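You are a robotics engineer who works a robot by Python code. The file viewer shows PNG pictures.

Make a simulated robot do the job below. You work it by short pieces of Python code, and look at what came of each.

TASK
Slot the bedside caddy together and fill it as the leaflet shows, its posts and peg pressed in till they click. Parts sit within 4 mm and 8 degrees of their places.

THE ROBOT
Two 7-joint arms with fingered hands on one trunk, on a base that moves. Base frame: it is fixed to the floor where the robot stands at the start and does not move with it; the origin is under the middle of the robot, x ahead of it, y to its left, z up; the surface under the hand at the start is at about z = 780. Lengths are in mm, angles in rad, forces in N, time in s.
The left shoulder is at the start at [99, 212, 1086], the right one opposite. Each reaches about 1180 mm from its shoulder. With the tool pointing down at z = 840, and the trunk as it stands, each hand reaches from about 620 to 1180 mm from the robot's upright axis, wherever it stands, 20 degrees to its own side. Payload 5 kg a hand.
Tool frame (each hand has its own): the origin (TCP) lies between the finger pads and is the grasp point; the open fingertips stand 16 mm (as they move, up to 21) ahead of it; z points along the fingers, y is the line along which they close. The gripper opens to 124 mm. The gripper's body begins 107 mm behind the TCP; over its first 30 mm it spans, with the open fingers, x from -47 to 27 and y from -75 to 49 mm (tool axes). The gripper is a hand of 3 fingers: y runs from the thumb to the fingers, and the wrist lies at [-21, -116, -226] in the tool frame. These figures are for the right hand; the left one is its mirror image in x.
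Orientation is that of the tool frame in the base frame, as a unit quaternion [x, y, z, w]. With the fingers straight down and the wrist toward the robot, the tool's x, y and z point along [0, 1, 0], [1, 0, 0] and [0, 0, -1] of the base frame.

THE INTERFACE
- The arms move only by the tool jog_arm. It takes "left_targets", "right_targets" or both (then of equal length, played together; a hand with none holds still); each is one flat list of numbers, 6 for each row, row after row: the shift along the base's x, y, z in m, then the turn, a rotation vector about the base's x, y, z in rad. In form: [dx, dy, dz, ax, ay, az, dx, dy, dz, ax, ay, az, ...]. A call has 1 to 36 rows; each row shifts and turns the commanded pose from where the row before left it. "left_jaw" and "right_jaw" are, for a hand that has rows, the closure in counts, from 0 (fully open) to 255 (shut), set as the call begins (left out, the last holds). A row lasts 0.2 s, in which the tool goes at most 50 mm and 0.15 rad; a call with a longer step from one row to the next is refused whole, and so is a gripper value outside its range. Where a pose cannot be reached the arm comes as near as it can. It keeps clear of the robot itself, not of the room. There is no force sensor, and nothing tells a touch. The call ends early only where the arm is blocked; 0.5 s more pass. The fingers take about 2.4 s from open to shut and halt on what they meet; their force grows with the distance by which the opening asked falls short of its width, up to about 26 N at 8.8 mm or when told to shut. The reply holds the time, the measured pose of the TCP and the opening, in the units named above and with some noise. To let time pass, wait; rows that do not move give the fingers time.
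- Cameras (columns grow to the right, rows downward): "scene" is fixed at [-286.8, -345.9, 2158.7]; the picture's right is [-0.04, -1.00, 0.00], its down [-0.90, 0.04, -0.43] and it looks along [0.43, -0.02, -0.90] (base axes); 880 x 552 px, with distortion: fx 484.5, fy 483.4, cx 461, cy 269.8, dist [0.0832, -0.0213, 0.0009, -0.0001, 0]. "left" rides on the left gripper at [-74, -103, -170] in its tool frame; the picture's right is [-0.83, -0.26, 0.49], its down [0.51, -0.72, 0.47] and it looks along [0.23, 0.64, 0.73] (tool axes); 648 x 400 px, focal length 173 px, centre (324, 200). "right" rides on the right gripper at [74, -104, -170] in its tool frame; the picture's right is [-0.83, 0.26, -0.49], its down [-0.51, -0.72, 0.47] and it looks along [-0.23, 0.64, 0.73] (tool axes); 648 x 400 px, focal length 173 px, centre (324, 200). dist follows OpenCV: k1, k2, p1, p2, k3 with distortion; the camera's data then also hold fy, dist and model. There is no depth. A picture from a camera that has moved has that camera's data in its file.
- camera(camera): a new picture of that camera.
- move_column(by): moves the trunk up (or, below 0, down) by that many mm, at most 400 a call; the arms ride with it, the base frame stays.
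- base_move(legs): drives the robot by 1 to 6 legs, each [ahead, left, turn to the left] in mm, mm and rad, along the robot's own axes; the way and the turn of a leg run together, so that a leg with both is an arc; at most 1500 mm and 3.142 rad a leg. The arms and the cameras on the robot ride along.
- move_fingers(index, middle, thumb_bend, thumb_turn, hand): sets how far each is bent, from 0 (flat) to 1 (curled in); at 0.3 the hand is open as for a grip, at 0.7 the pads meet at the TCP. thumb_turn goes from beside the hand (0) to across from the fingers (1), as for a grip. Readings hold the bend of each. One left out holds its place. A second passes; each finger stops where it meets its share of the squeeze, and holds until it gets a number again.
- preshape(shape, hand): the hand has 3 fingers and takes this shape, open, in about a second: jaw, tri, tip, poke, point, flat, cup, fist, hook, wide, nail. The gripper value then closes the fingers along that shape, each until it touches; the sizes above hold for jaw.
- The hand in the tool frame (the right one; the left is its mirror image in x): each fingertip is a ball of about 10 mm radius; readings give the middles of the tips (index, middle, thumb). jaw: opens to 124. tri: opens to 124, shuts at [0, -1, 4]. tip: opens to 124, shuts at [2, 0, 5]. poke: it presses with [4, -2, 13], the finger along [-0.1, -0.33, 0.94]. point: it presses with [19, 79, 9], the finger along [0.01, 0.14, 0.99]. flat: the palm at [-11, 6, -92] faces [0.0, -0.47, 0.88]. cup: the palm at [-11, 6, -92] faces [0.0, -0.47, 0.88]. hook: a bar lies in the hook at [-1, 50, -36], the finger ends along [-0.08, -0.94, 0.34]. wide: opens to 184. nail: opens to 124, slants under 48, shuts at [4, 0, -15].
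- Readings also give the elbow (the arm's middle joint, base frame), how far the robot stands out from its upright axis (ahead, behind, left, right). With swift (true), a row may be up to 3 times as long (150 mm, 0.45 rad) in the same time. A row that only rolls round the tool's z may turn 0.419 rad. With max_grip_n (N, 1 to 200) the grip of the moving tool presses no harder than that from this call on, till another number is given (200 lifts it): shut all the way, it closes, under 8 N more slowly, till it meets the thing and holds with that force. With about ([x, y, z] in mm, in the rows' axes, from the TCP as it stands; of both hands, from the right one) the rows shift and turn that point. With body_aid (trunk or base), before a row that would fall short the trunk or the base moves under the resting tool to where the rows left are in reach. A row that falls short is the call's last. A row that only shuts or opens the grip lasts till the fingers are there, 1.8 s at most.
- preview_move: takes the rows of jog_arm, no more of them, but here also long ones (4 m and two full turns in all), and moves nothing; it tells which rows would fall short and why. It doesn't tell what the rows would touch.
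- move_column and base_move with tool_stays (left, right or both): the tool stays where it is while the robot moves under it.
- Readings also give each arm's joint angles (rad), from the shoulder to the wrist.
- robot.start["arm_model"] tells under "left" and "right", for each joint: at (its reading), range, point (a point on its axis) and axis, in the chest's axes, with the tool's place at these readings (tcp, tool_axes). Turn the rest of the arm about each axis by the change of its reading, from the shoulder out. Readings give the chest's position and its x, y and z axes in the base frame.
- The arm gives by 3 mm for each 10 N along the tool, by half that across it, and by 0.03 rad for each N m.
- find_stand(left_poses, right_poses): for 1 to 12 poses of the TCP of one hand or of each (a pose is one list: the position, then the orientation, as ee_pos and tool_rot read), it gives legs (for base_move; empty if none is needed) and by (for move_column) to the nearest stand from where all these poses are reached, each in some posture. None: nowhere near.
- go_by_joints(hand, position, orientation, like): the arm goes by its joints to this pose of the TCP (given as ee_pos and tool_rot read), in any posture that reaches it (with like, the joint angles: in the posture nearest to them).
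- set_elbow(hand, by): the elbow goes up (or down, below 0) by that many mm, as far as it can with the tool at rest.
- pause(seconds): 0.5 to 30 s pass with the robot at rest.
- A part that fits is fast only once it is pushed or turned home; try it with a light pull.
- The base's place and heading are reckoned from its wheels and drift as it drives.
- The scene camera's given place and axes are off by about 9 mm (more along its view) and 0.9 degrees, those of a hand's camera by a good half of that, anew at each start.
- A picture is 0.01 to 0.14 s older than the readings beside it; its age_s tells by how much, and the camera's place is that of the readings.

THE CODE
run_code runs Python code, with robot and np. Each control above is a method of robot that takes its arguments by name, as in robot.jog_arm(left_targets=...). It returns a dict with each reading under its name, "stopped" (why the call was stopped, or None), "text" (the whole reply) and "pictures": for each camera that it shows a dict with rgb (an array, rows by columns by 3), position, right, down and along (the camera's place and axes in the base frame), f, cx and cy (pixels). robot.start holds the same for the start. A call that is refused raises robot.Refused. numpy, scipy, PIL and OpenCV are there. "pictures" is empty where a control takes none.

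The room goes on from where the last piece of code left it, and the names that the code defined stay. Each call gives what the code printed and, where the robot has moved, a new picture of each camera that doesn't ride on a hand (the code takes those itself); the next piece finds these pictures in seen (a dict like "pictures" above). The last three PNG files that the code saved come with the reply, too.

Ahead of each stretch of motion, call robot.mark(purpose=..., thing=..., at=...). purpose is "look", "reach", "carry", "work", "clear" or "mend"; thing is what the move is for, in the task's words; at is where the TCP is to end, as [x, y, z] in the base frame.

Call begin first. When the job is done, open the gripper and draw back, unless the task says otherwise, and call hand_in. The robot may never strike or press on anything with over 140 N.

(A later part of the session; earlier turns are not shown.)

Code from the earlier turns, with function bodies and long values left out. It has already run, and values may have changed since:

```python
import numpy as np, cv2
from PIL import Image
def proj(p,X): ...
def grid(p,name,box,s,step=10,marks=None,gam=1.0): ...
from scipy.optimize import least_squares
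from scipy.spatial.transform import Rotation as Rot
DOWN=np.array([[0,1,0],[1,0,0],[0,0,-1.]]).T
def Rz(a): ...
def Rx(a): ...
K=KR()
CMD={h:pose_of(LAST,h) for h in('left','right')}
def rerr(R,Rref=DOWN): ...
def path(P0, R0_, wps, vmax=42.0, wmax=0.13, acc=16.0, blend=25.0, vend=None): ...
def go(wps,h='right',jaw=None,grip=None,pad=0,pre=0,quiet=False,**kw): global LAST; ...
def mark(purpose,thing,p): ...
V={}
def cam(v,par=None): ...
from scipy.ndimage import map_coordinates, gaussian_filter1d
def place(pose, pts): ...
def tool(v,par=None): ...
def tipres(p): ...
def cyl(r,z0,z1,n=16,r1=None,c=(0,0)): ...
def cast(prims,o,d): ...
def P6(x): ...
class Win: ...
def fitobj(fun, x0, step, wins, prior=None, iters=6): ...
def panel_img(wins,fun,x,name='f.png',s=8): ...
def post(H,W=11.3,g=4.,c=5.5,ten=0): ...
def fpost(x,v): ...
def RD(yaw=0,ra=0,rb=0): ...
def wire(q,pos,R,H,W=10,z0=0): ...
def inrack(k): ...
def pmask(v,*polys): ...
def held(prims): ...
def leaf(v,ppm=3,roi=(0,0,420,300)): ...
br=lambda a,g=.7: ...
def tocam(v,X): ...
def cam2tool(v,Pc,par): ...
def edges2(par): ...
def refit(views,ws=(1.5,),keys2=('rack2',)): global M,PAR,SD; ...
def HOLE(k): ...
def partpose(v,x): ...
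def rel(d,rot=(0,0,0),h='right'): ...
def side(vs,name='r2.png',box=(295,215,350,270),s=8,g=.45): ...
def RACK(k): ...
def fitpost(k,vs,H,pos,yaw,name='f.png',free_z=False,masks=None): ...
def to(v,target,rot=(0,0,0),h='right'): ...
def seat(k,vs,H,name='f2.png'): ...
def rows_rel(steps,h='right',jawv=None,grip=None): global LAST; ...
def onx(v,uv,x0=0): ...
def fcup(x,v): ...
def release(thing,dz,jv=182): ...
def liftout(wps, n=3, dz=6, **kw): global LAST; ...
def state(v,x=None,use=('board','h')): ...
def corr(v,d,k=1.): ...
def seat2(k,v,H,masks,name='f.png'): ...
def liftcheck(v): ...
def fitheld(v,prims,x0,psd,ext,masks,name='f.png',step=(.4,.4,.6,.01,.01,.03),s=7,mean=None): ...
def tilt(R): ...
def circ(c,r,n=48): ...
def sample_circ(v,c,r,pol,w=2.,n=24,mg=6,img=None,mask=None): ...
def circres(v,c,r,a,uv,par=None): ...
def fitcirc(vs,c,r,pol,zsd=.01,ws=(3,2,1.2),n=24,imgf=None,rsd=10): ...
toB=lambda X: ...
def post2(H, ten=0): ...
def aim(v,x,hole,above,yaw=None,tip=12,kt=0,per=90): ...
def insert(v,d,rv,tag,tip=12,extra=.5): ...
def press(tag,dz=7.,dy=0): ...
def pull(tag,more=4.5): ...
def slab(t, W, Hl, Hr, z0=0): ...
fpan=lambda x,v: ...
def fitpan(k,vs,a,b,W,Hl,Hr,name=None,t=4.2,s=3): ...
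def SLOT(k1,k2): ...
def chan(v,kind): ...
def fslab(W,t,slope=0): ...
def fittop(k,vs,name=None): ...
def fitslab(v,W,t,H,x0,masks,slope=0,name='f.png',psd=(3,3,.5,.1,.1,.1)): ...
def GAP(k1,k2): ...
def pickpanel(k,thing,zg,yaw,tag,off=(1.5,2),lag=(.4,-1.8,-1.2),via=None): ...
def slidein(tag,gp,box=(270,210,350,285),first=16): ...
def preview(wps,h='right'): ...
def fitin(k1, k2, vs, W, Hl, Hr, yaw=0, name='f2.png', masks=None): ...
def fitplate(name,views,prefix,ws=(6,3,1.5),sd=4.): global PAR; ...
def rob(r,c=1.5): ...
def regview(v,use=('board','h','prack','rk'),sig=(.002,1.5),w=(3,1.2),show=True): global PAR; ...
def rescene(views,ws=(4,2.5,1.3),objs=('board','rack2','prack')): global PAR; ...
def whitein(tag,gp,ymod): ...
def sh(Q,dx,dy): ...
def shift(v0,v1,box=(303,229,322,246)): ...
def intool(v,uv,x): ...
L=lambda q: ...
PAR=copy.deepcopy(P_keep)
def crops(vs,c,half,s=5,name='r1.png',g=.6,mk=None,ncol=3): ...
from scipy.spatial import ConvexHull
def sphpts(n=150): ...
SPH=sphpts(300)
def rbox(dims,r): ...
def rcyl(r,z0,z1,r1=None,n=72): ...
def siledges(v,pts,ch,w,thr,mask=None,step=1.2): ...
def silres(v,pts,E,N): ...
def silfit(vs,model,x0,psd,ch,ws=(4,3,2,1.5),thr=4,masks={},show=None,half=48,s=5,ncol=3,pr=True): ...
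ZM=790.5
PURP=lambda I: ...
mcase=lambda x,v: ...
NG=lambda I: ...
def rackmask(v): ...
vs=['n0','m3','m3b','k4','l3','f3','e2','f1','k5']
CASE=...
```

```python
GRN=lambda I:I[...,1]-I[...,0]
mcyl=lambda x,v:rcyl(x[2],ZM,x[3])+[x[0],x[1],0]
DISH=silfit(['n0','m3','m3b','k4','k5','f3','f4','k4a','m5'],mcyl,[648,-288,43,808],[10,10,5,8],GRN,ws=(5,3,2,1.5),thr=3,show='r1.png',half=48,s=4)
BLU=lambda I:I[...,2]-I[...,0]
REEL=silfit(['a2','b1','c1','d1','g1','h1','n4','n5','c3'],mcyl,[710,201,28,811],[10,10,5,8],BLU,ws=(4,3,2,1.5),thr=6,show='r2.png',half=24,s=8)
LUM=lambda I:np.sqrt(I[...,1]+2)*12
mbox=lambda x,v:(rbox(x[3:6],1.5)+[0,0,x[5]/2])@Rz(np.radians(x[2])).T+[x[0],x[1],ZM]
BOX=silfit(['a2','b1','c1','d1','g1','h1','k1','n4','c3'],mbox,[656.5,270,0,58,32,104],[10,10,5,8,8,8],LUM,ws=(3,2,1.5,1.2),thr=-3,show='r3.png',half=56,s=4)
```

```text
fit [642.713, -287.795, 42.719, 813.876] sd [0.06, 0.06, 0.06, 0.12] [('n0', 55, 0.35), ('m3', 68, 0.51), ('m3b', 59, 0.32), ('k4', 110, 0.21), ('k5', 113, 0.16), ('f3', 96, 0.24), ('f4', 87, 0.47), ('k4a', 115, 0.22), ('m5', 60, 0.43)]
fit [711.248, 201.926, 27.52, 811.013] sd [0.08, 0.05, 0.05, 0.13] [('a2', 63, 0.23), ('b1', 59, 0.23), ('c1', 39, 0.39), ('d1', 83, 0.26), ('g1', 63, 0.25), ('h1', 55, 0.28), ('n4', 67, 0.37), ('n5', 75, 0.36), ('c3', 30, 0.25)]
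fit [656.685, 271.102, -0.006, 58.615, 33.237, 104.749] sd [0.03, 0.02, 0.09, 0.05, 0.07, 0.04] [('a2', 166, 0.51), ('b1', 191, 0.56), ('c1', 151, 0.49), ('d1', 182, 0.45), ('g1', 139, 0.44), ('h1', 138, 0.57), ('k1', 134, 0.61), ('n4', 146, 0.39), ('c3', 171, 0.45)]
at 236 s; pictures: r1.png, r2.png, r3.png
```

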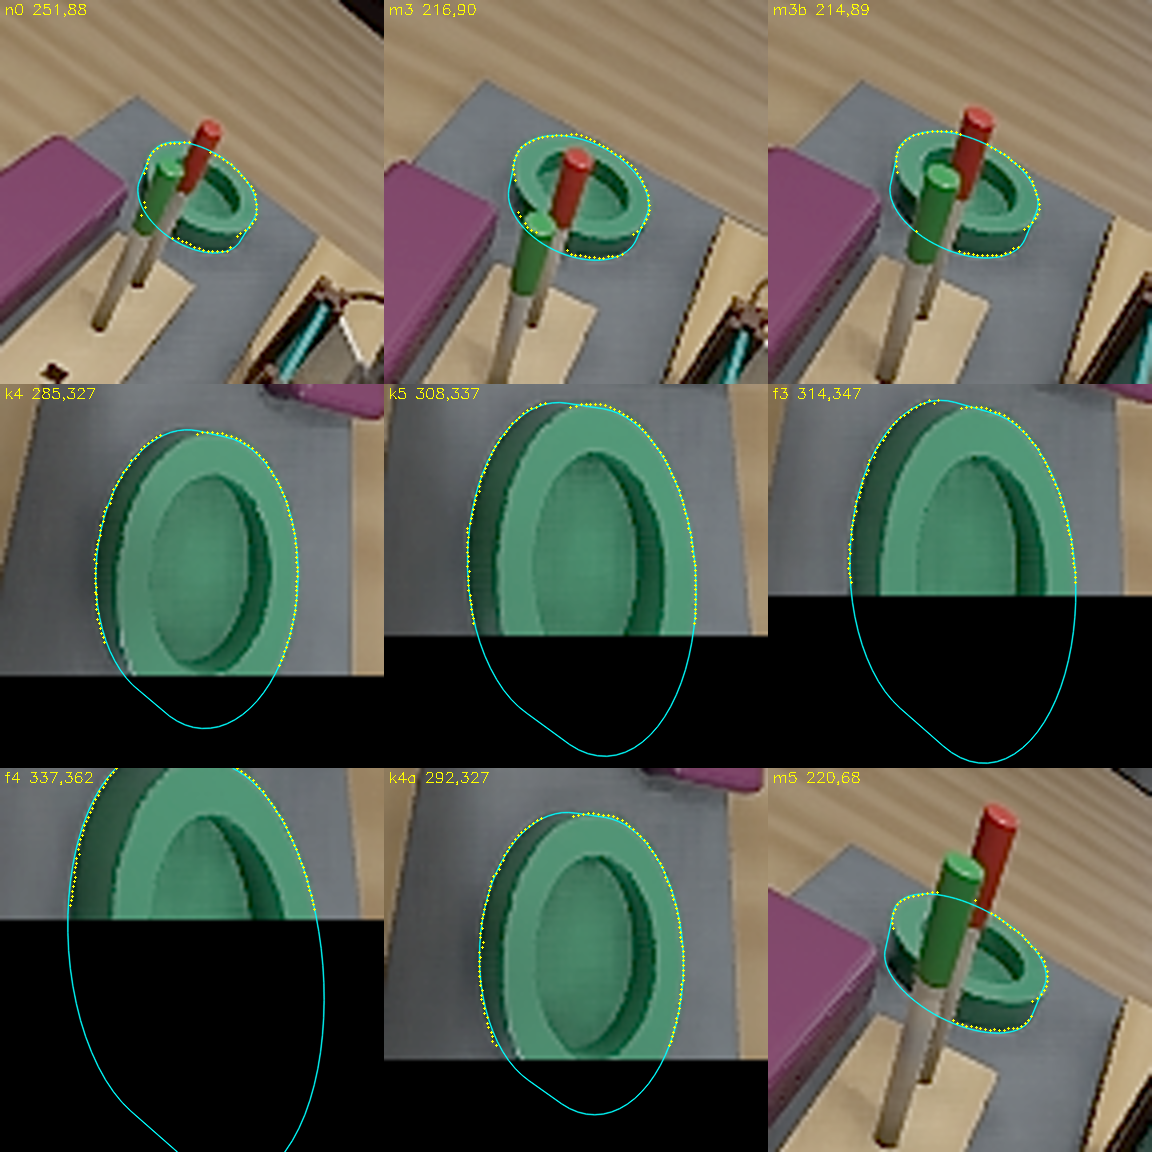

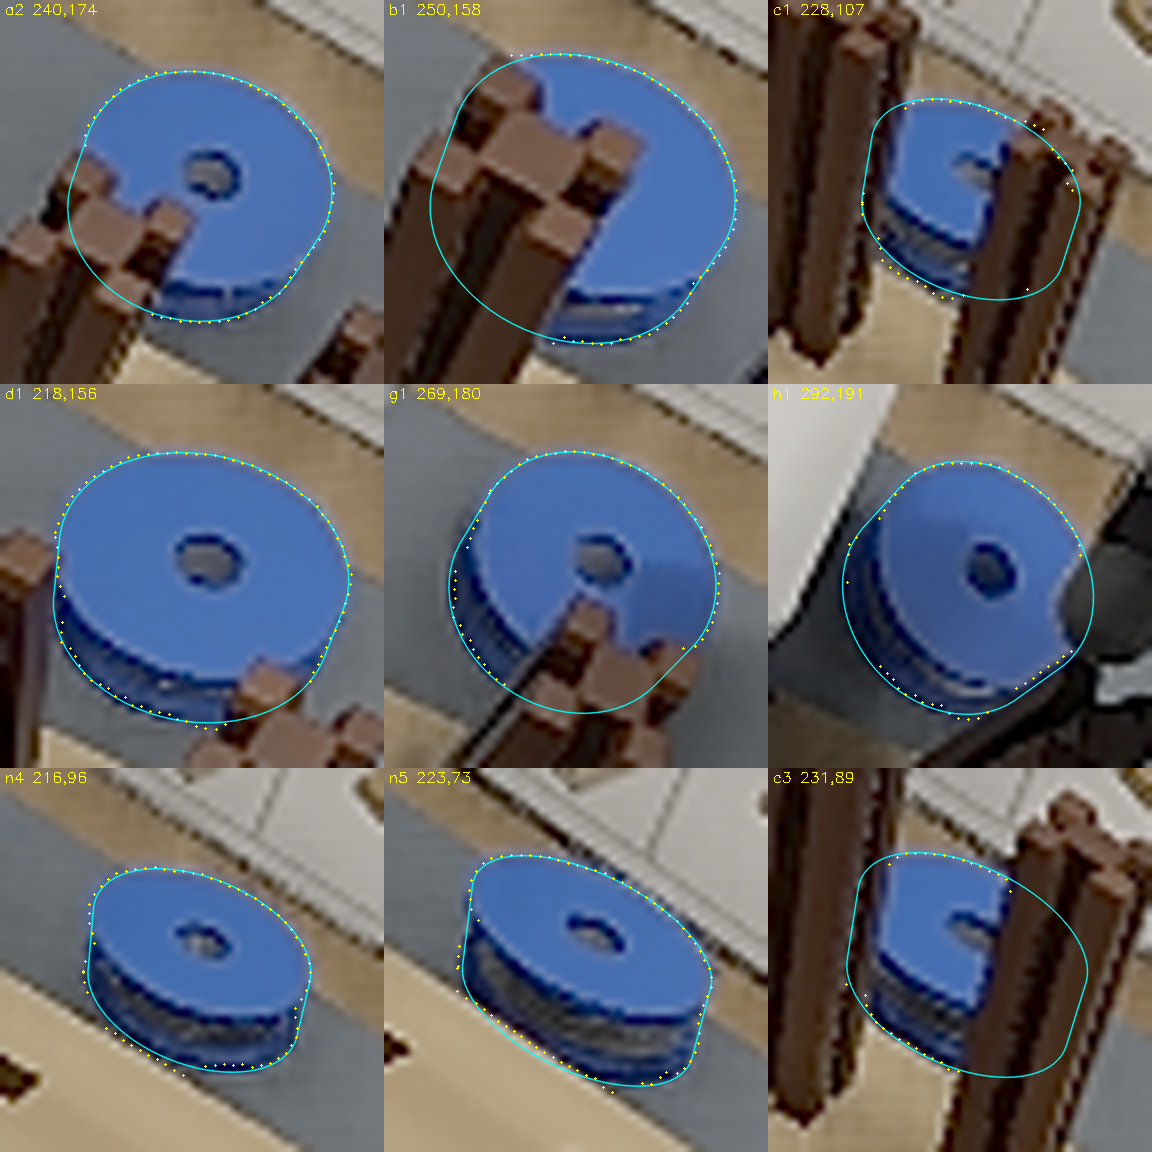

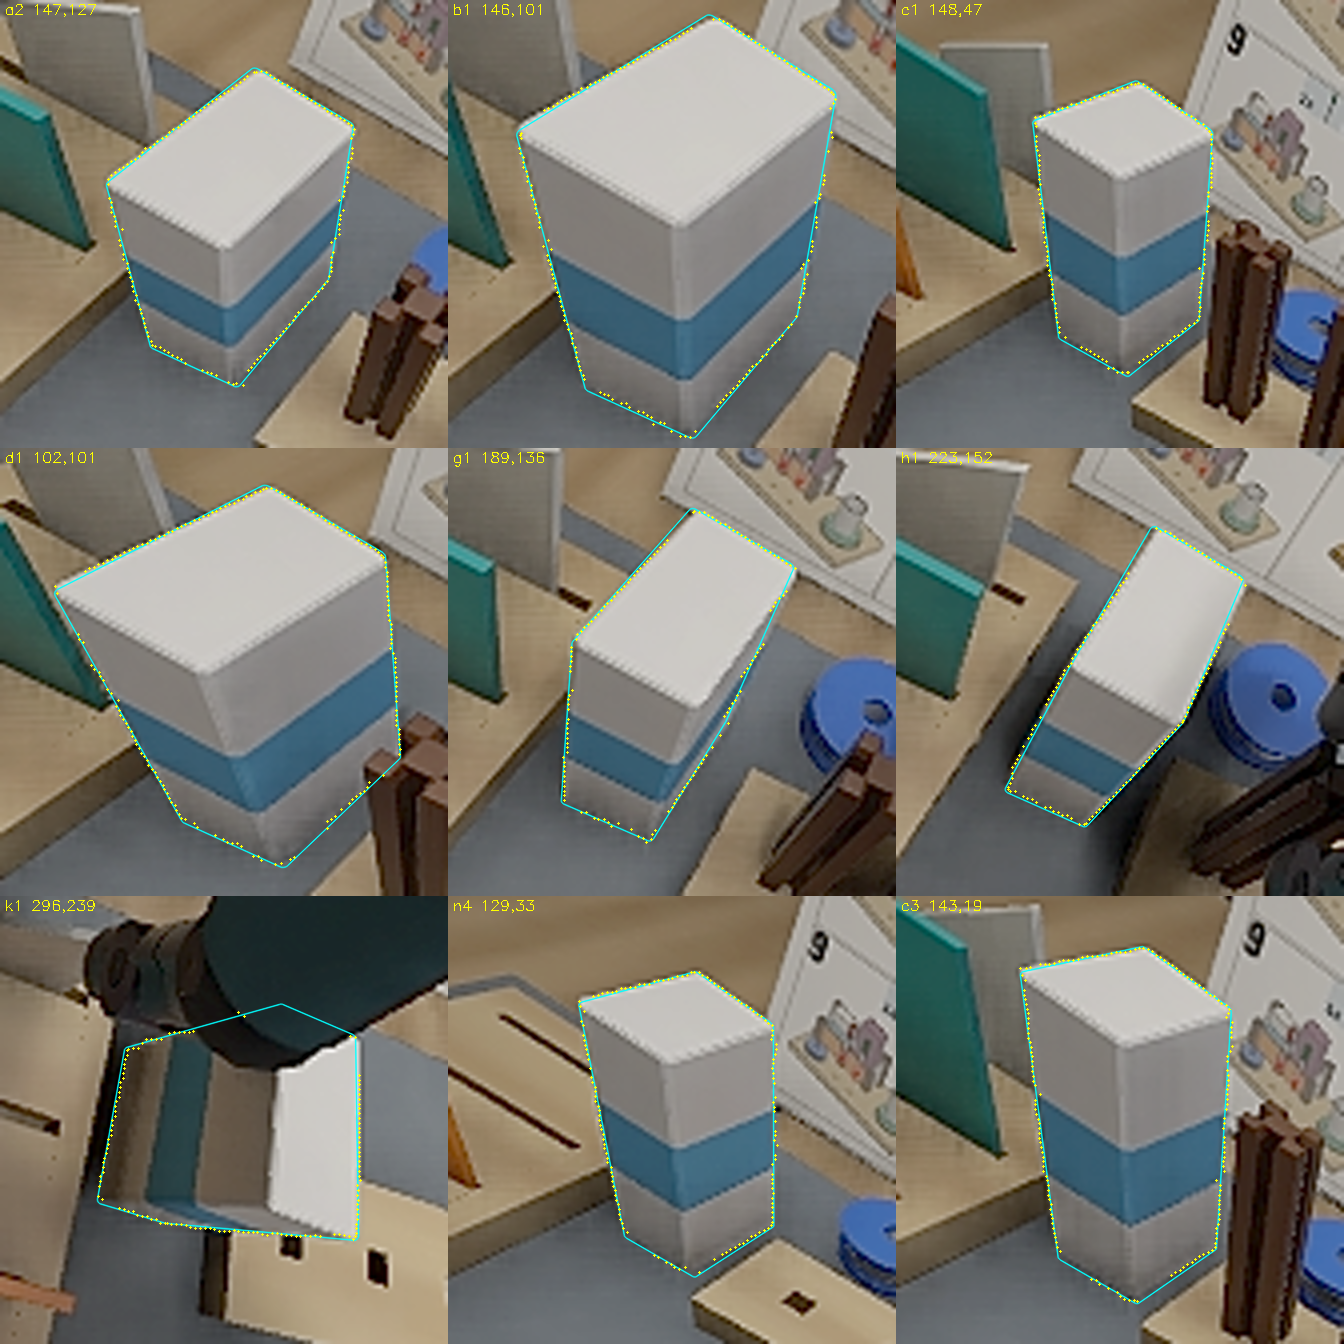

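```python
def mpen(x,v): # top a,b,z, lean a,b (deg), r, cap length
    return rcyl(x[5],-x[6],0,n=24)@Rot.from_rotvec(np.radians([-x[4],x[3],0])).as_matrix().T+x[:3]
GRN2=lambda I:I[...,1]-(I[...,0]+I[...,2])/2
RED=lambda I:I[...,0]-I[...,1]
PG=silfit(['n0','m3','m3b','m5','l3','l4','f3','e2','o3'],mpen,[633.5,-121,929,0,0,5.7,40],[5,5,5,3,3,2,10],GRN2,ws=(4,3,2,1.5),thr=4,show='r1.png',half=24,s=7)
PR=silfit(['n0','m3','m3b','m5','l3','l4','f3','k4','k5'],mpen,[634,-168,929,0,0,5.7,40],[5,5,5,3,3,2,10],RED,ws=(4,3,2,1.5),thr=6,show='r2.png',half=24,s=7)
mcup=lambda x,v:rcyl(x[4],ZM,x[3],r1=x[2])+[x[0],x[1],0]
CUP=silfit(['n0','m3','m3b','m4','m5','n4','c1','o3','n5'],mcup,[706.4,-13.5,27,883,26],[10,10,5,8,5],LUM,ws=(3,2,1.5,1.2),thr=-2,show='r3.png',half=48,s=4)
```

```text
fit [632.779, -121.891, 930.622, 0.295, 0.216, 5.227, 39.418] sd [0.08, 0.06, 0.08, 0.2, 0.17, 0.06, 0.15] [('n0', 39, 0.12), ('m3', 43, 0.31), ('m3b', 47, 0.23), ('m5', 53, 0.2), ('l3', 50, 0.21), ('l4', 63, 0.24), ('f3', 52, 0.33), ('e2', 44, 0.45), ('o3', 42, 0.33)]
fit [633.366, -168.662, 930.368, 1.371, 0.177, 5.308, 38.668] sd [0.08, 0.07, 0.09, 0.19, 0.2, 0.06, 0.15] [('n0', 39, 0.17), ('m3', 42, 0.37), ('m3b', 40, 0.16), ('m5', 47, 0.23), ('l3', 33, 0.17), ('l4', 60, 0.23), ('f3', 52, 0.17), ('k4', 31, 0.16), ('k5', 45, 0.16)]
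fit [708.382, -14.501, 25.179, 879.672, 27.985] sd [0.04, 0.04, 0.04, 0.07, 0.03] [('n0', 100, 0.52), ('m3', 134, 0.22), ('m3b', 161, 0.31), ('m4', 167, 0.34), ('m5', 202, 0.34), ('n4', 69, 0.61), ('c1', 73, 0.66), ('o3', 80, 0.58), ('n5', 67, 0.66)]
at 236 s; pictures: r1.png, r2.png, r3.png
```

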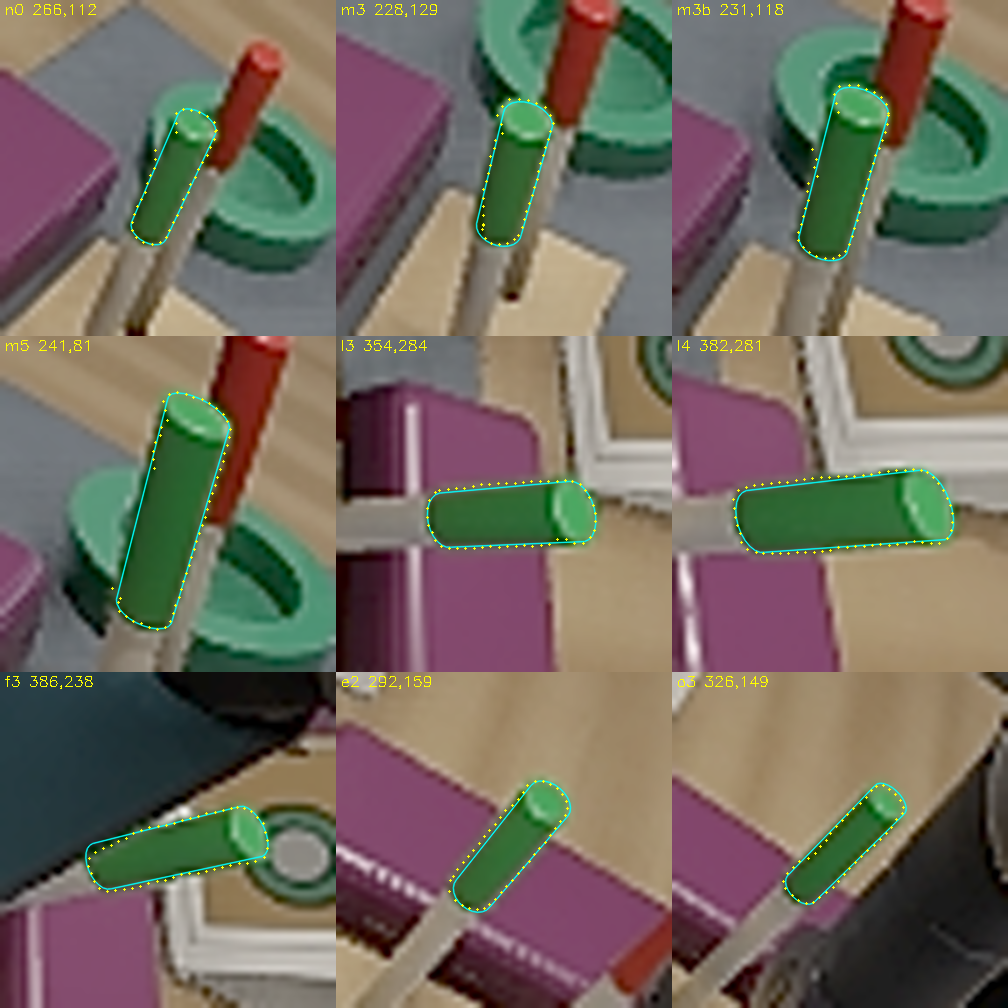

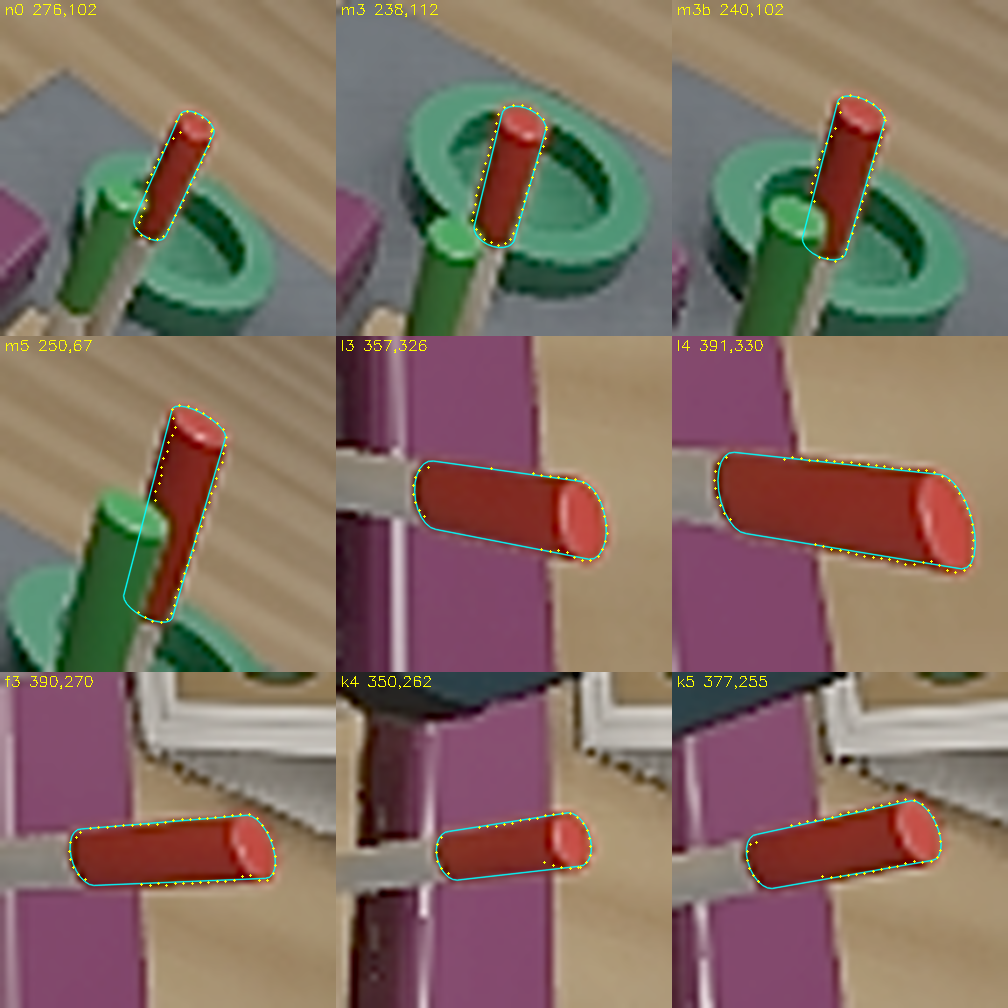

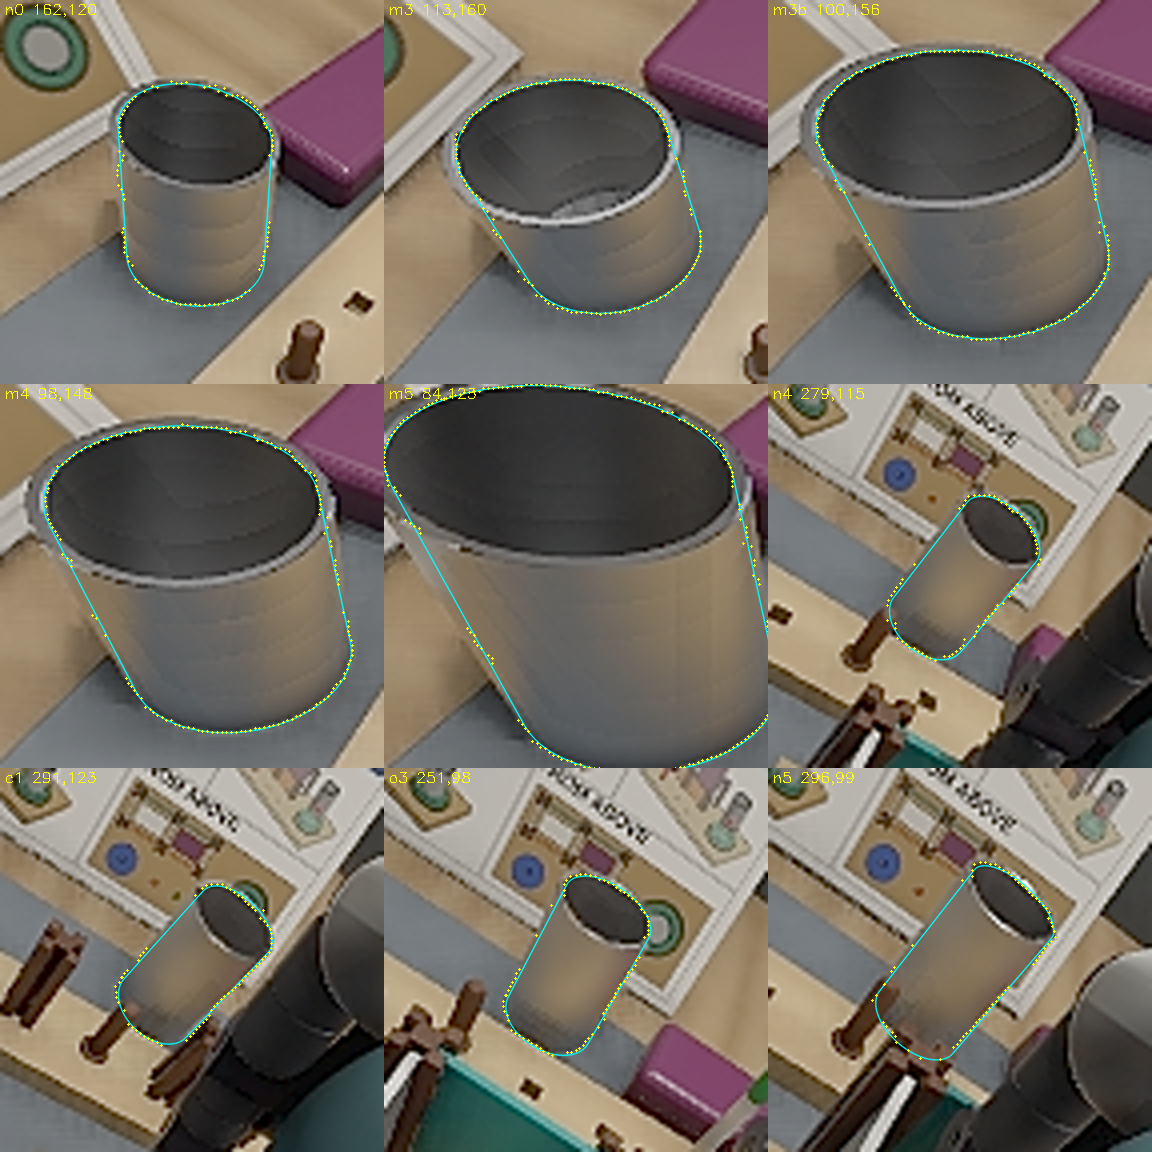

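```python
def handsph(w):
    h=w/2
    S=[(8,h+10,5,10.5),(14,h*.85+24,-12,11.5),(17,h*.7+33,-30,12),(19,38+h*.6,-48,13),(20,38+h*.3,-70,13),(20,38,-90,14),
       (-16,h+10,5,10.5),(-19,h*.85+24,-12,11.5),(-21,h*.7+33,-30,12),(-23,38+h*.6,-48,13),(-24,38+h*.3,-70,13),(-24,38,-90,14),
       (0,-h-10,3,11),(0,-h*.85-20,-12,13),(0,-h*.6-30,-32,15),(0,-46-h*.2,-62,24),(0,-50,-95,26),(74,-104,-170,25),(-21,-116,-226,55),(-15,-60,-175,50)]
    S+=[(x,y,-122,18) for x in(-30,10) for y in(-58,-25,5,32)]
    return np.array(S,float)
def obstacles(skip=()):
    O={}; B=PAR['board']; yb=B[3]
    for k in('BL','BM','BR','FL','FM','FR'): h=90 if k[0]=='B' else 60; O[k]=('box',HOLE(k)+[0,0,h/2],yb,np.array([10,10,h/2]))
    for a,b in(('BL','BM'),('BM','BR')): O[a+b]=('box',SLOT(a,b)+[0,0,42],yb,np.array([2.2,35,42]))
    for a,b in(('FL','FM'),('FM','FR')): O[a+b]=('box',SLOT(a,b)+[0,0,27],yb,np.array([2.2,35,27]))
    for s_ in 'LMR':
        for i,(dx,h) in enumerate(((-12,69),(12,84))): O['w%s%d'%(s_,i)]=('box',SLOT('B'+s_,'F'+s_)+[dx,0,h/2],yb,np.array([12,2.2,h/2]))
    bd=PAR['bdim']; O['board']=('box',place(B,[(bd[0]+bd[1])/2,(bd[2]+bd[3])/2,-11]),yb,np.array([(bd[1]-bd[0])/2,(bd[3]-bd[2])/2,11]))
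    O['rack']=('box',PAR['rack2'][:3]-[0,0,9],PAR['rack2'][3],np.array([30.1,217,9])); O['prack']=('box',PAR['prack'][:3]-[0,0,9],PAR['prack'][3],np.array([164.6,50,9]))
    O['mat']=('box',np.array([551.5,36.3,786]),0,np.array([189.1,398.2,4.5])); O['table']=('box',np.array([700,0,762.]),0,np.array([340,800,20]))
    O['leaflet']=('leaf',)
    O.update(ITEMS)
    return {k:o for k,o in O.items() if k not in skip}
ITEMS={'green':('cyl',PG[:2],5.5,809,930.6),'red':('cyl',PR[:2],5.5,809,930.6),'cup':('cyl',CUP[:2],28,790,880),'dish':('cyl',DISH[:2],43,790,814),'reel':('cyl',REEL[:2],27.5,790,811),'peg':('cyl',np.array([633,19.7]),6,809,853),
 'box':('box',np.array([BOX[0],BOX[1],ZM+52.4]),0,np.array([29.3,16.6,52.4])),'case':('box',np.array([CASE[0],CASE[1],ZM+18]),0,np.array([29,75.3,18]))}
def sdist(o,P):
    if o[0]=='box': q=abs((P-o[1])@Rz(o[2]))-o[3]
    elif o[0]=='cyl': q=np.c_[np.linalg.norm(P[:,:2]-o[1],axis=1)-o[2],abs(P[:,2]-(o[3]+o[4])/2)-(o[4]-o[3])/2]
    else:
        d=np.array([.5,0,.866]); n=np.array([-.866,0,.5]); Q=P-[781,125,788]; q=np.c_[abs(Q@d-150)-150,abs(Q[:,1])-210,abs(Q@n+3)-3]
    return np.linalg.norm(np.maximum(q,0),axis=1)+np.minimum(q.max(1),0)
def poses(W,start=None,**kw):
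    p,R=start or CMD['right']; WW=[]; Rr=R
    for w in W:
        if isinstance(w,tuple): Rr=w[1]; w=w[0]
        WW.append((np.array(w,float),Rr))
    rows=np.array(path(p,R,WW,**kw)).reshape(-1,6); out=[]
    for r in rows:
        for f in range(4): p=p+K.T@r[:3]*250; R=Rot.from_rotvec(K.T@r[3:]/4).as_matrix()@R; out.append((p,R))
    return out,rows
def check(W,w,held=None,skip=(),start=None,lim=15,**kw):
    ps,rows=poses(W,start,**kw); O=obstacles(skip); S=handsph(w); res={}
    for nm,SS in(('hand',S),('held',held)):
        if SS is None: continue
        for i,(p,R) in enumerate(ps):
            P=p+SS[:,:3]@R.T
            for k,o in O.items():
                d=sdist(o,P)-SS[:,3]; j=d.argmin()
                if d[j]<res.get((nm,k),(lim,))[0]: res[nm,k]=(round(float(d[j]),1),round(i/4,1),int(j))
    print(len(rows),'rows',res); return ps[-1],rows
RP=Rz(np.radians(-.3))@Rx(np.radians(50))@DOWN; gC=np.array([CASE[0]-.3+1,-212,815.5]); c=CMD['right'][0]
W1=[[c[0]-1,c[1],905],([480,-122,955],RD(0,4,-7))]
W2=[([600,-245,965],RD(0,32,0)),(gC-RP[:,2]*85+[0,0,15],RP),gC-RP[:,2]*40,gC]
e1,r1_=check(W1,13); e2,r2_=check(W2,76,start=e1)
RF=Rz(PAR['board'][3])@Rz(np.pi/2)@Rx(-np.pi/2)@Rx(np.radians(50))@DOWN
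cR=(HOLE('BM')+HOLE('BR')+HOLE('FM')+HOLE('FR'))/4; cL=(HOLE('BM')+HOLE('BL')+HOLE('FM')+HOLE('FL'))/4; print(cR,cL)
Pc=np.array([[x*21,y,z*10] for x in(-1,0,1) for y in np.linspace(-67,67,12) for z in(-1,1)])+[CASE[0],CASE[1],ZM+18]
HC=np.c_[(Pc-gC)@RP,np.full(len(Pc),8.)]
bot=RP.T@(np.array([CASE[0],CASE[1]+75.3,ZM+18])-gC); pF=cR-RF@bot; print(bot,pF)
Rm1=Rx(np.radians(-20))@RP; Rm2=Rz(np.radians(30))@Rx(np.radians(-70))@RP
W3=[gC+[0,-3,30],(gC+[0,-25,110],Rm1),([660,-250,1030],Rm2),([pF[0]+30,pF[1]-45,1075],RF),pF+[0,0,125],pF+[0,0,105]]
e3,r3_=check(W3,58,held=HC,skip=('case',),start=e2,lim=25)
e4,r4_=check([pF],58,held=HC,skip=('case',),start=e3)
preview([(w if isinstance(w,tuple) else None) for w in []]+[(np.array(W1[1][0]),W1[1][1]),W2[0],W2[1],(gC,RP),W3[1],W3[2],W3[3],(pF+[0,0,105],RF),(pF,RF)])
```

```text
5 rows {('hand', 'BM'): (7.2, 0.0, 2), ('hand', 'BR'): (6.5, 0.0, 8), ('hand', 'FM'): (11.8, 0.8, 0), ('hand', 'FR'): (8.3, 0.5, 6), ('hand', 'BMBR'): (10.7, 0.0, 8), ('hand', 'FMFR'): (1.5, 0.0, 12), ('hand', 'wM0'): (10.7, 0.0, 1), ('hand', 'wM1'): (8.8, 0.0, 2), ('hand', 'wR0'): (10.9, 0.0, 7), ('hand', 'wR1'): (8.5, 0.0, 8)}
12 rows {('hand', 'dish'): (8.9, 11.8, 14), ('hand', 'case'): (7.3, 11.8, 12), ('hand', 'mat'): (4.4, 11.8, 6), ('hand', 'rack'): (2.1, 11.8, 12), ('hand', 'table'): (7.5, 11.8, 6)}
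[ 511.7 -110.6  813.5] [514.5 -29.  813.5]
[ 81.9  -1.4 108.5] [ 504.7 -108.9  949.2]
24 rows {('hand', 'rack'): (3.6, 0.0, 12), ('hand', 'mat'): (2.0, 0.0, 6), ('hand', 'table'): (10.2, 0.0, 6), ('hand', 'dish'): (11.7, 0.0, 14), ('held', 'rack'): (10.3, 0.0, 4), ('held', 'mat'): (2.7, 0.0, 0), ('held', 'table'): (11.2, 0.0, 0), ('held', 'green'): (15.5, 7.0, 23), ('held', 'red'): (-10.3, 9.2, 23), ('held', 'BM'): (18.7, 23.8, 70), ('held', 'BR'): (18.9, 23.8, 22)}
5 rows {('held', 'BM'): (5.0, 4.8, 58), ('held', 'BR'): (5.3, 1.5, 22), ('held', 'BMBR'): (8.7, 1.8, 70), ('held', 'wM1'): (9.6, 4.5, 58), ('held', 'wR1'): (9.2, 1.8, 22), ('held', 'wM0'): (8.8, 4.8, 61), ('held', 'wR0'): (10.1, 4.8, 23), ('held', 'FM'): (5.1, 4.8, 63), ('held', 'FR'): (5.3, 2.2, 23), ('held', 'FMFR'): (8.7, 2.5, 23), ('held', 'board'): (0.2, 4.8, 70)}
every row is in reach
right fingertips at the last pose, as now bent (base frame): [[511.0, 5.0, 938.0], [530.0, 8.0, 953.0], [522.0, -26.0, 945.0]]
at 236 s; pictures: scene
```

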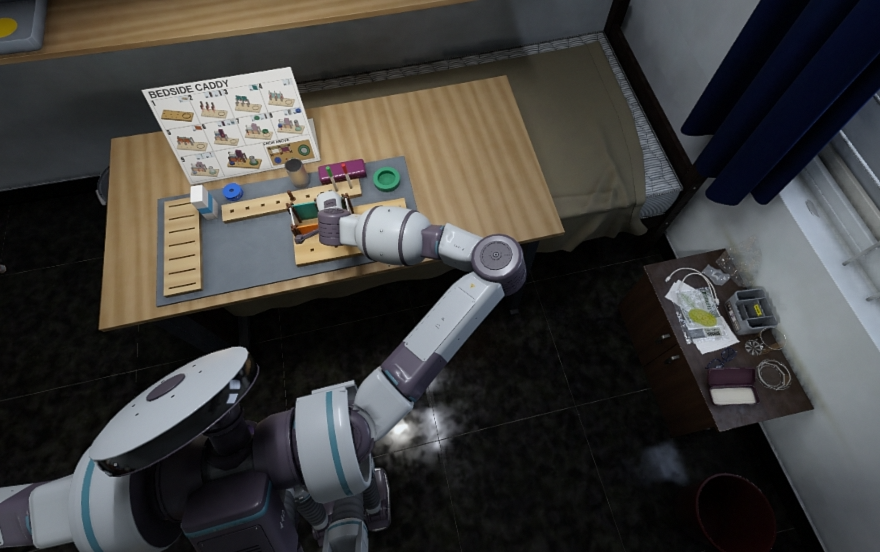

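```python
r=go(W1,blend=20)
mark('reach','purple case',gC)
r=go(W2[:3]+[gC-RP[:,2]*22],jaw=99,grip=16,blend=30,vend=9,pad=1)
state('p1',use=('board','h','rk','prack','mat')); print(gC-tool('p1')[0],rerr(tool('p1')[1],RP))
p=cam('p1'); U=proj(p,mcase(CASE,0)); Hh=U[ConvexHull(U).vertices]
grid(V['p1'],'r1.png',(200,110,440,340),4,step=20,marks=[np.r_[Hh,Hh[:1]]],gam=.55)
```

```text
t=238.0 stop=None pos [ 480.1 -124.5  952.8] dev [ 0.1 -2.5 -2.2] rot dev [-0.12, 0.09, -0.12] open 11.9 tips [[8.9, 15.3, 5.0], [-15.0, 16.3, 4.4], [0.3, -16.9, 2.9]]
t=241.0 stop=None pos [ 706.1 -232.2  828.8] dev [ 2.1 -3.4 -0.8] rot dev [0.13, 0.26, 0.12] open 73.7 tips [[8.6, 47.2, 4.7], [-15.0, 47.2, 4.4], [-0.8, -48.5, 4.1]]
p1 view corr [-0.25, 0.05, -0.07] [-1.22, 4.91, 1.15] n 209 res 0.16
p1 tool [705.0, -228.55, 829.12] lag [1.03, 0.3, -0.52] rot [50.   0.2 -0.4] part [701.36, -191.25, 797.21]
[ -0.9  16.5 -13.6] [-0.   0.3  0. ]
at 241 s; pictures: scene, r1.png
```

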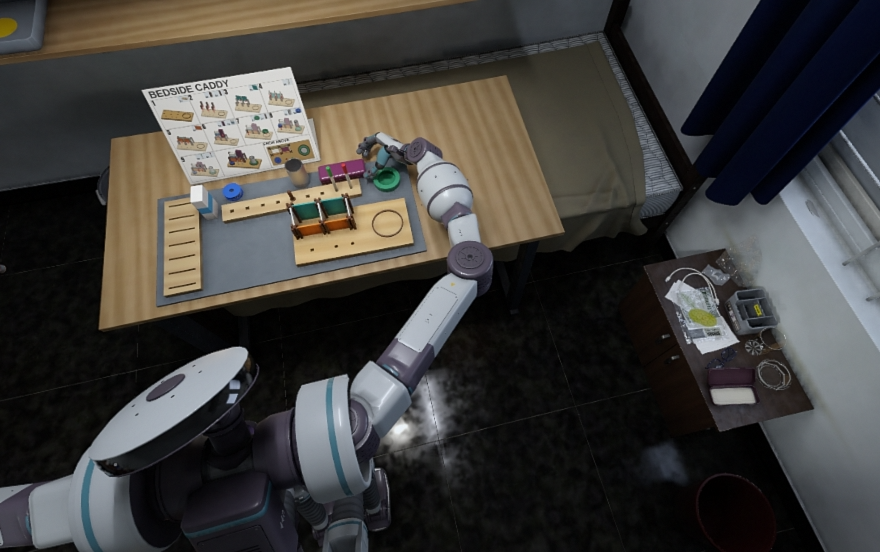

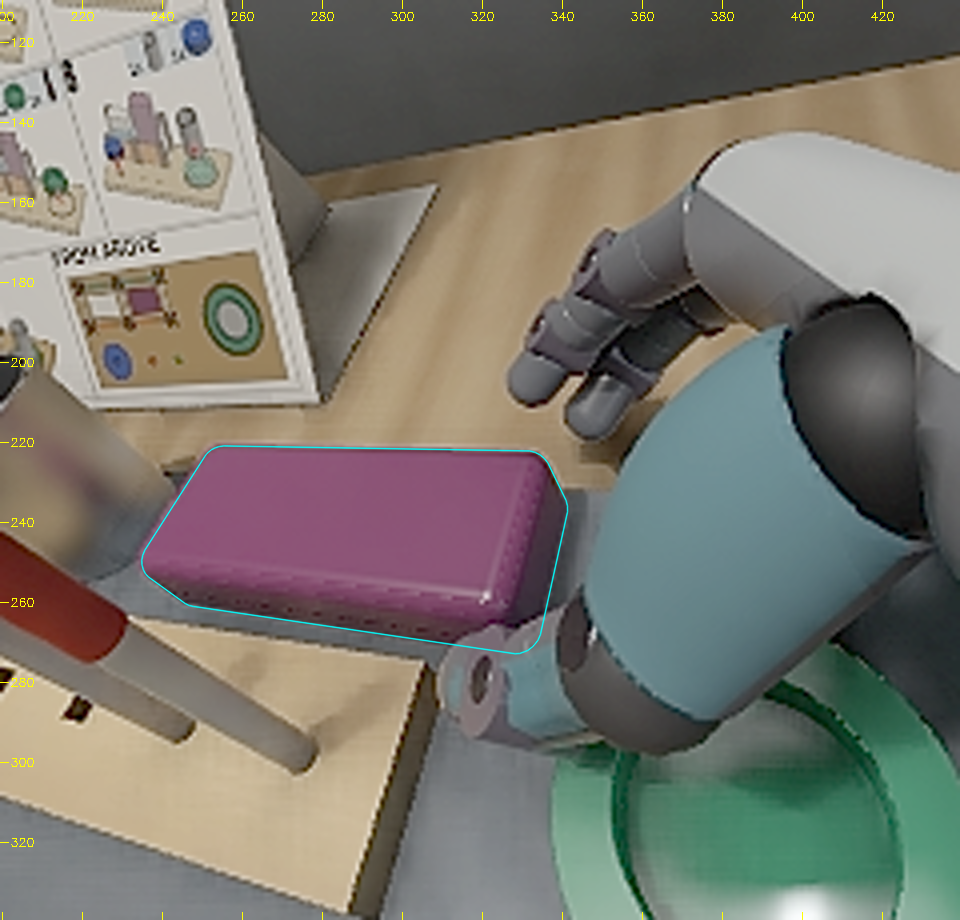

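```python
r=go([rel([-.9,15.8,-13.2])],vmax=9,acc=5,pad=1); state('p2',use=('board','h','rk','prack','mat')); e=gC-tool('p2')[0]; print(e)
if abs(e).max()<2.2:
    rows_rel([[0,0,0]]*5,jawv=255,grip=16); state('p3',use=('board','h','rk','prack','mat'))
    crops(['p2','p3'],[700,-200,810],70,s=5,ncol=2)
```

```text
t=242.4 stop=None pos [ 704.2 -215.8  814.7] dev [ 1.1 -2.8 -1.7] rot dev [0.13, 0.26, 0.12] open 73.7 tips [[8.6, 47.2, 4.7], [-15.0, 47.2, 4.4], [-0.8, -48.5, 4.1]]
p2 view corr [-0.21, 0.04, -0.1] [-0.91, 3.51, 0.98] n 214 res 0.16
p2 tool [703.17, -211.98, 815.39] lag [0.1, 1.08, -1.05] rot [50.   0.2 -0.4] part [699.49, -174.7, 783.47]
[ 0.9 -0.   0.1]
t=244.1 stop=None pos [ 704.8 -215.6  814.7] dev [ 1.7 -2.6 -1.7] rot dev [0.23, 0.14, 0.16] open 52.8 tips [[7.1, 36.0, 4.6], [-15.5, 37.2, 5.0], [-0.5, -37.7, 3.2]]
p3 view corr [-0.21, 0.08, -0.1] [-0.87, 3.59, 1.0] n 213 res 0.17
p3 tool [703.75, -211.79, 815.28] lag [0.69, 1.26, -1.16] rot [50.   0.2 -0.4] part [700.07, -174.5, 783.37]
at 244 s; pictures: scene, r1.png
```

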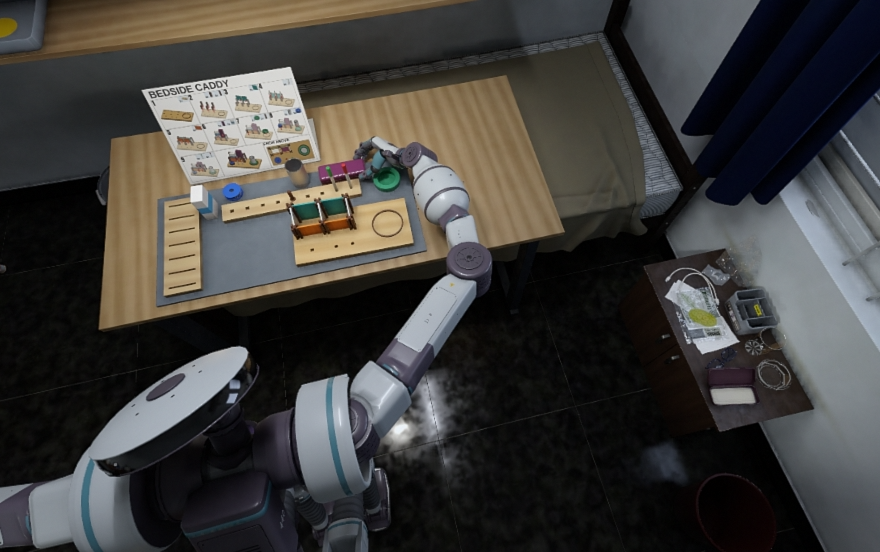

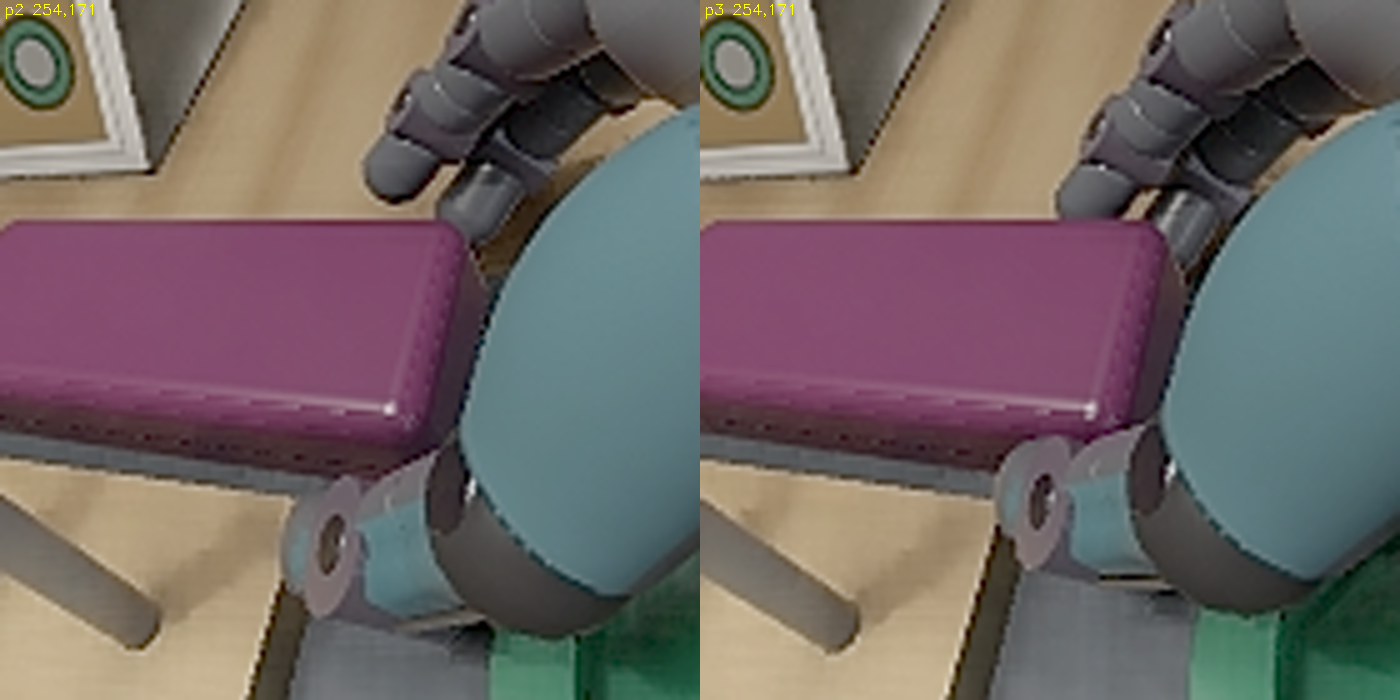

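```python
c=CMD['right'][0]
W3a=[c+[0,-1,18],(c+[0,-10,62],Rx(np.radians(-10))@RP)]
e,_=check(W3a,58,held=HC,skip=('case',),lim=25,vmax=20,acc=7)
mark('carry','purple case',pF)
r=go(W3a,vmax=20,acc=7,vend=12); state('p4',use=('board','h','rk','prack','mat'))
P_,Rt=tool('p3'); XC0=np.r_[Rt.T@(np.array([CASE[0],CASE[1],ZM+CASE[5]/2])-P_),Rot.from_matrix(Rt.T@Rz(np.radians(CASE[2]))).as_rotvec()]; RC0=Rot.from_rotvec(XC0[3:]).as_matrix()
def hcase(x,v):
    P_,Rt=tool(v); Q=Rot.from_rotvec(np.radians(x[3:6])).as_matrix()
    return ((rbox(CASE[3:6],CASE[6])@RC0.T+XC0[:3])@Q.T+x[:3])@Rt.T+P_
HM=pmask('p4',[[309,262],[316,256],[334,254],[345,240],[345,220],[324,214],[324,200],[345,170],[440,150],[440,320],[330,300],[309,282]])
xc=silfit(['p4'],hcase,np.zeros(6),[1.5,1.5,1.5,5,10,5],NG,ws=(5,3,2,1.5),masks={'p4':HM},show='r1.png',half=80,s=5)
```

```text
6 rows {('hand', 'rack'): (4.0, 0.0, 12), ('hand', 'mat'): (1.1, 0.0, 6), ('hand', 'table'): (9.5, 0.0, 6), ('hand', 'dish'): (10.7, 0.0, 14), ('held', 'rack'): (9.3, 0.0, 4), ('held', 'mat'): (2.0, 0.0, 0), ('held', 'table'): (10.5, 0.0, 0)}
t=245.6 stop=None pos [ 704.3 -227.4  877.7] dev [ 1.2 -4.3 -0.7] rot dev [-0.04, 0.06, -0.06] open 51.9 tips [[7.1, 36.0, 4.6], [-16.0, 36.2, 4.9], [-1.1, -38.2, 3.6]]
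p4 view corr [-0.17, 0.07, -0.14] [-0.46, 3.98, -0.78] n 266 res 0.23
p4 tool [703.08, -222.88, 877.01] lag [0.02, 0.17, -1.44] rot [39.8 -0.  -0.5] part [699.58, -191.81, 838.99]
fit [0.829, 0.389, 1.757, -0.765, -1.846, -1.065] sd [1.0, 0.89, 1.23, 0.65, 0.57, 0.62] [('p4', 112, 0.31)]
at 246 s; pictures: scene, r1.png
```

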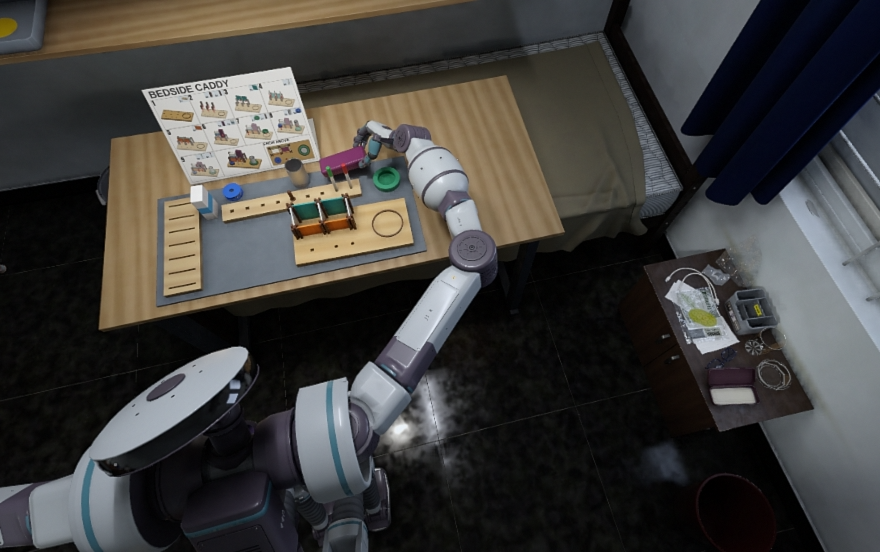

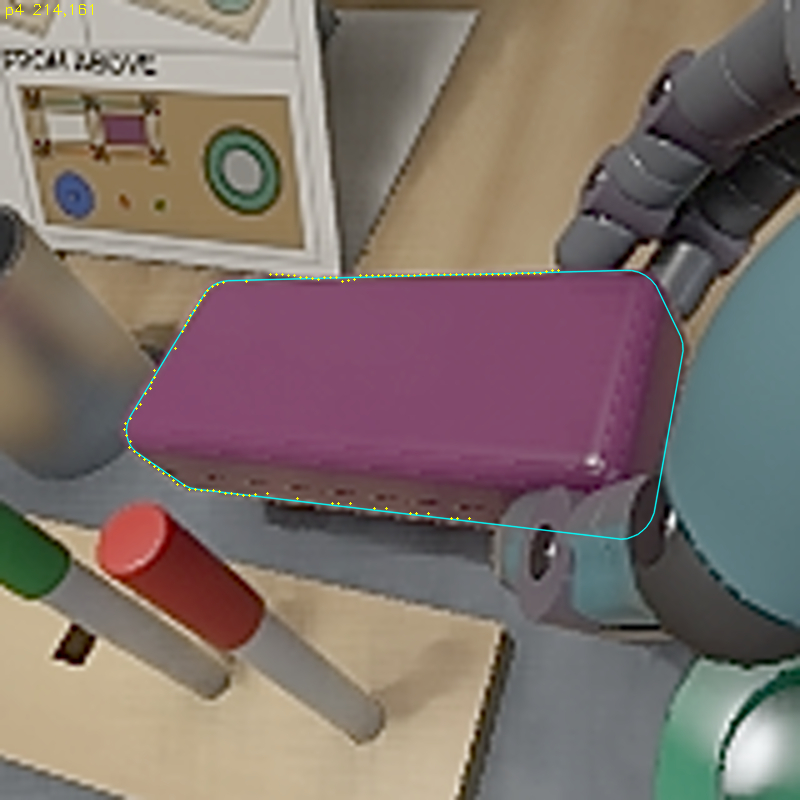

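```python
Rm2=Rz(np.radians(15))@Rx(np.radians(-65))@RP; Rm3=Rz(np.radians(60))@Rx(np.radians(-88))@RP
W3=[([700,-248,1005],Rm2),([600,-240,1068],Rm3),([pF[0]+2,pF[1]-8,1075],RF),pF+[0,0,104]]
e3,r3_=check(W3,58,held=HC,skip=('case',),lim=30,blend=40,vend=8)
O=obstacles(('case',)); ps,_=poses(W3,blend=40)
print('hanging',min(sdist(o,np.array([p+[0,0,-z] for p,R in ps for z in(60,100,128)])).min()-33 for k,o in O.items() if k in('red','green')))
preview([W3[0],W3[1],W3[2],(W3[3],RF)])
```

```text
23 rows {('held', 'rack'): (26.9, 1.5, 22), ('held', 'green'): (24.6, 4.2, 23), ('held', 'red'): (18.5, 7.0, 23), ('held', 'BR'): (18.1, 22.8, 22), ('held', 'BM'): (17.8, 22.8, 70), ('held', 'BMBR'): (24.8, 22.8, 70), ('held', 'wR1'): (25.2, 22.8, 22), ('held', 'wM1'): (25.4, 22.8, 70)}
hanging 31.764419598033797
every row is in reach
right fingertips at the last pose, as now bent (base frame): [[509.0, 26.0, 1043.0], [527.0, 29.0, 1058.0], [527.0, -46.0, 1049.0]]
at 246 s; pictures: scene
```

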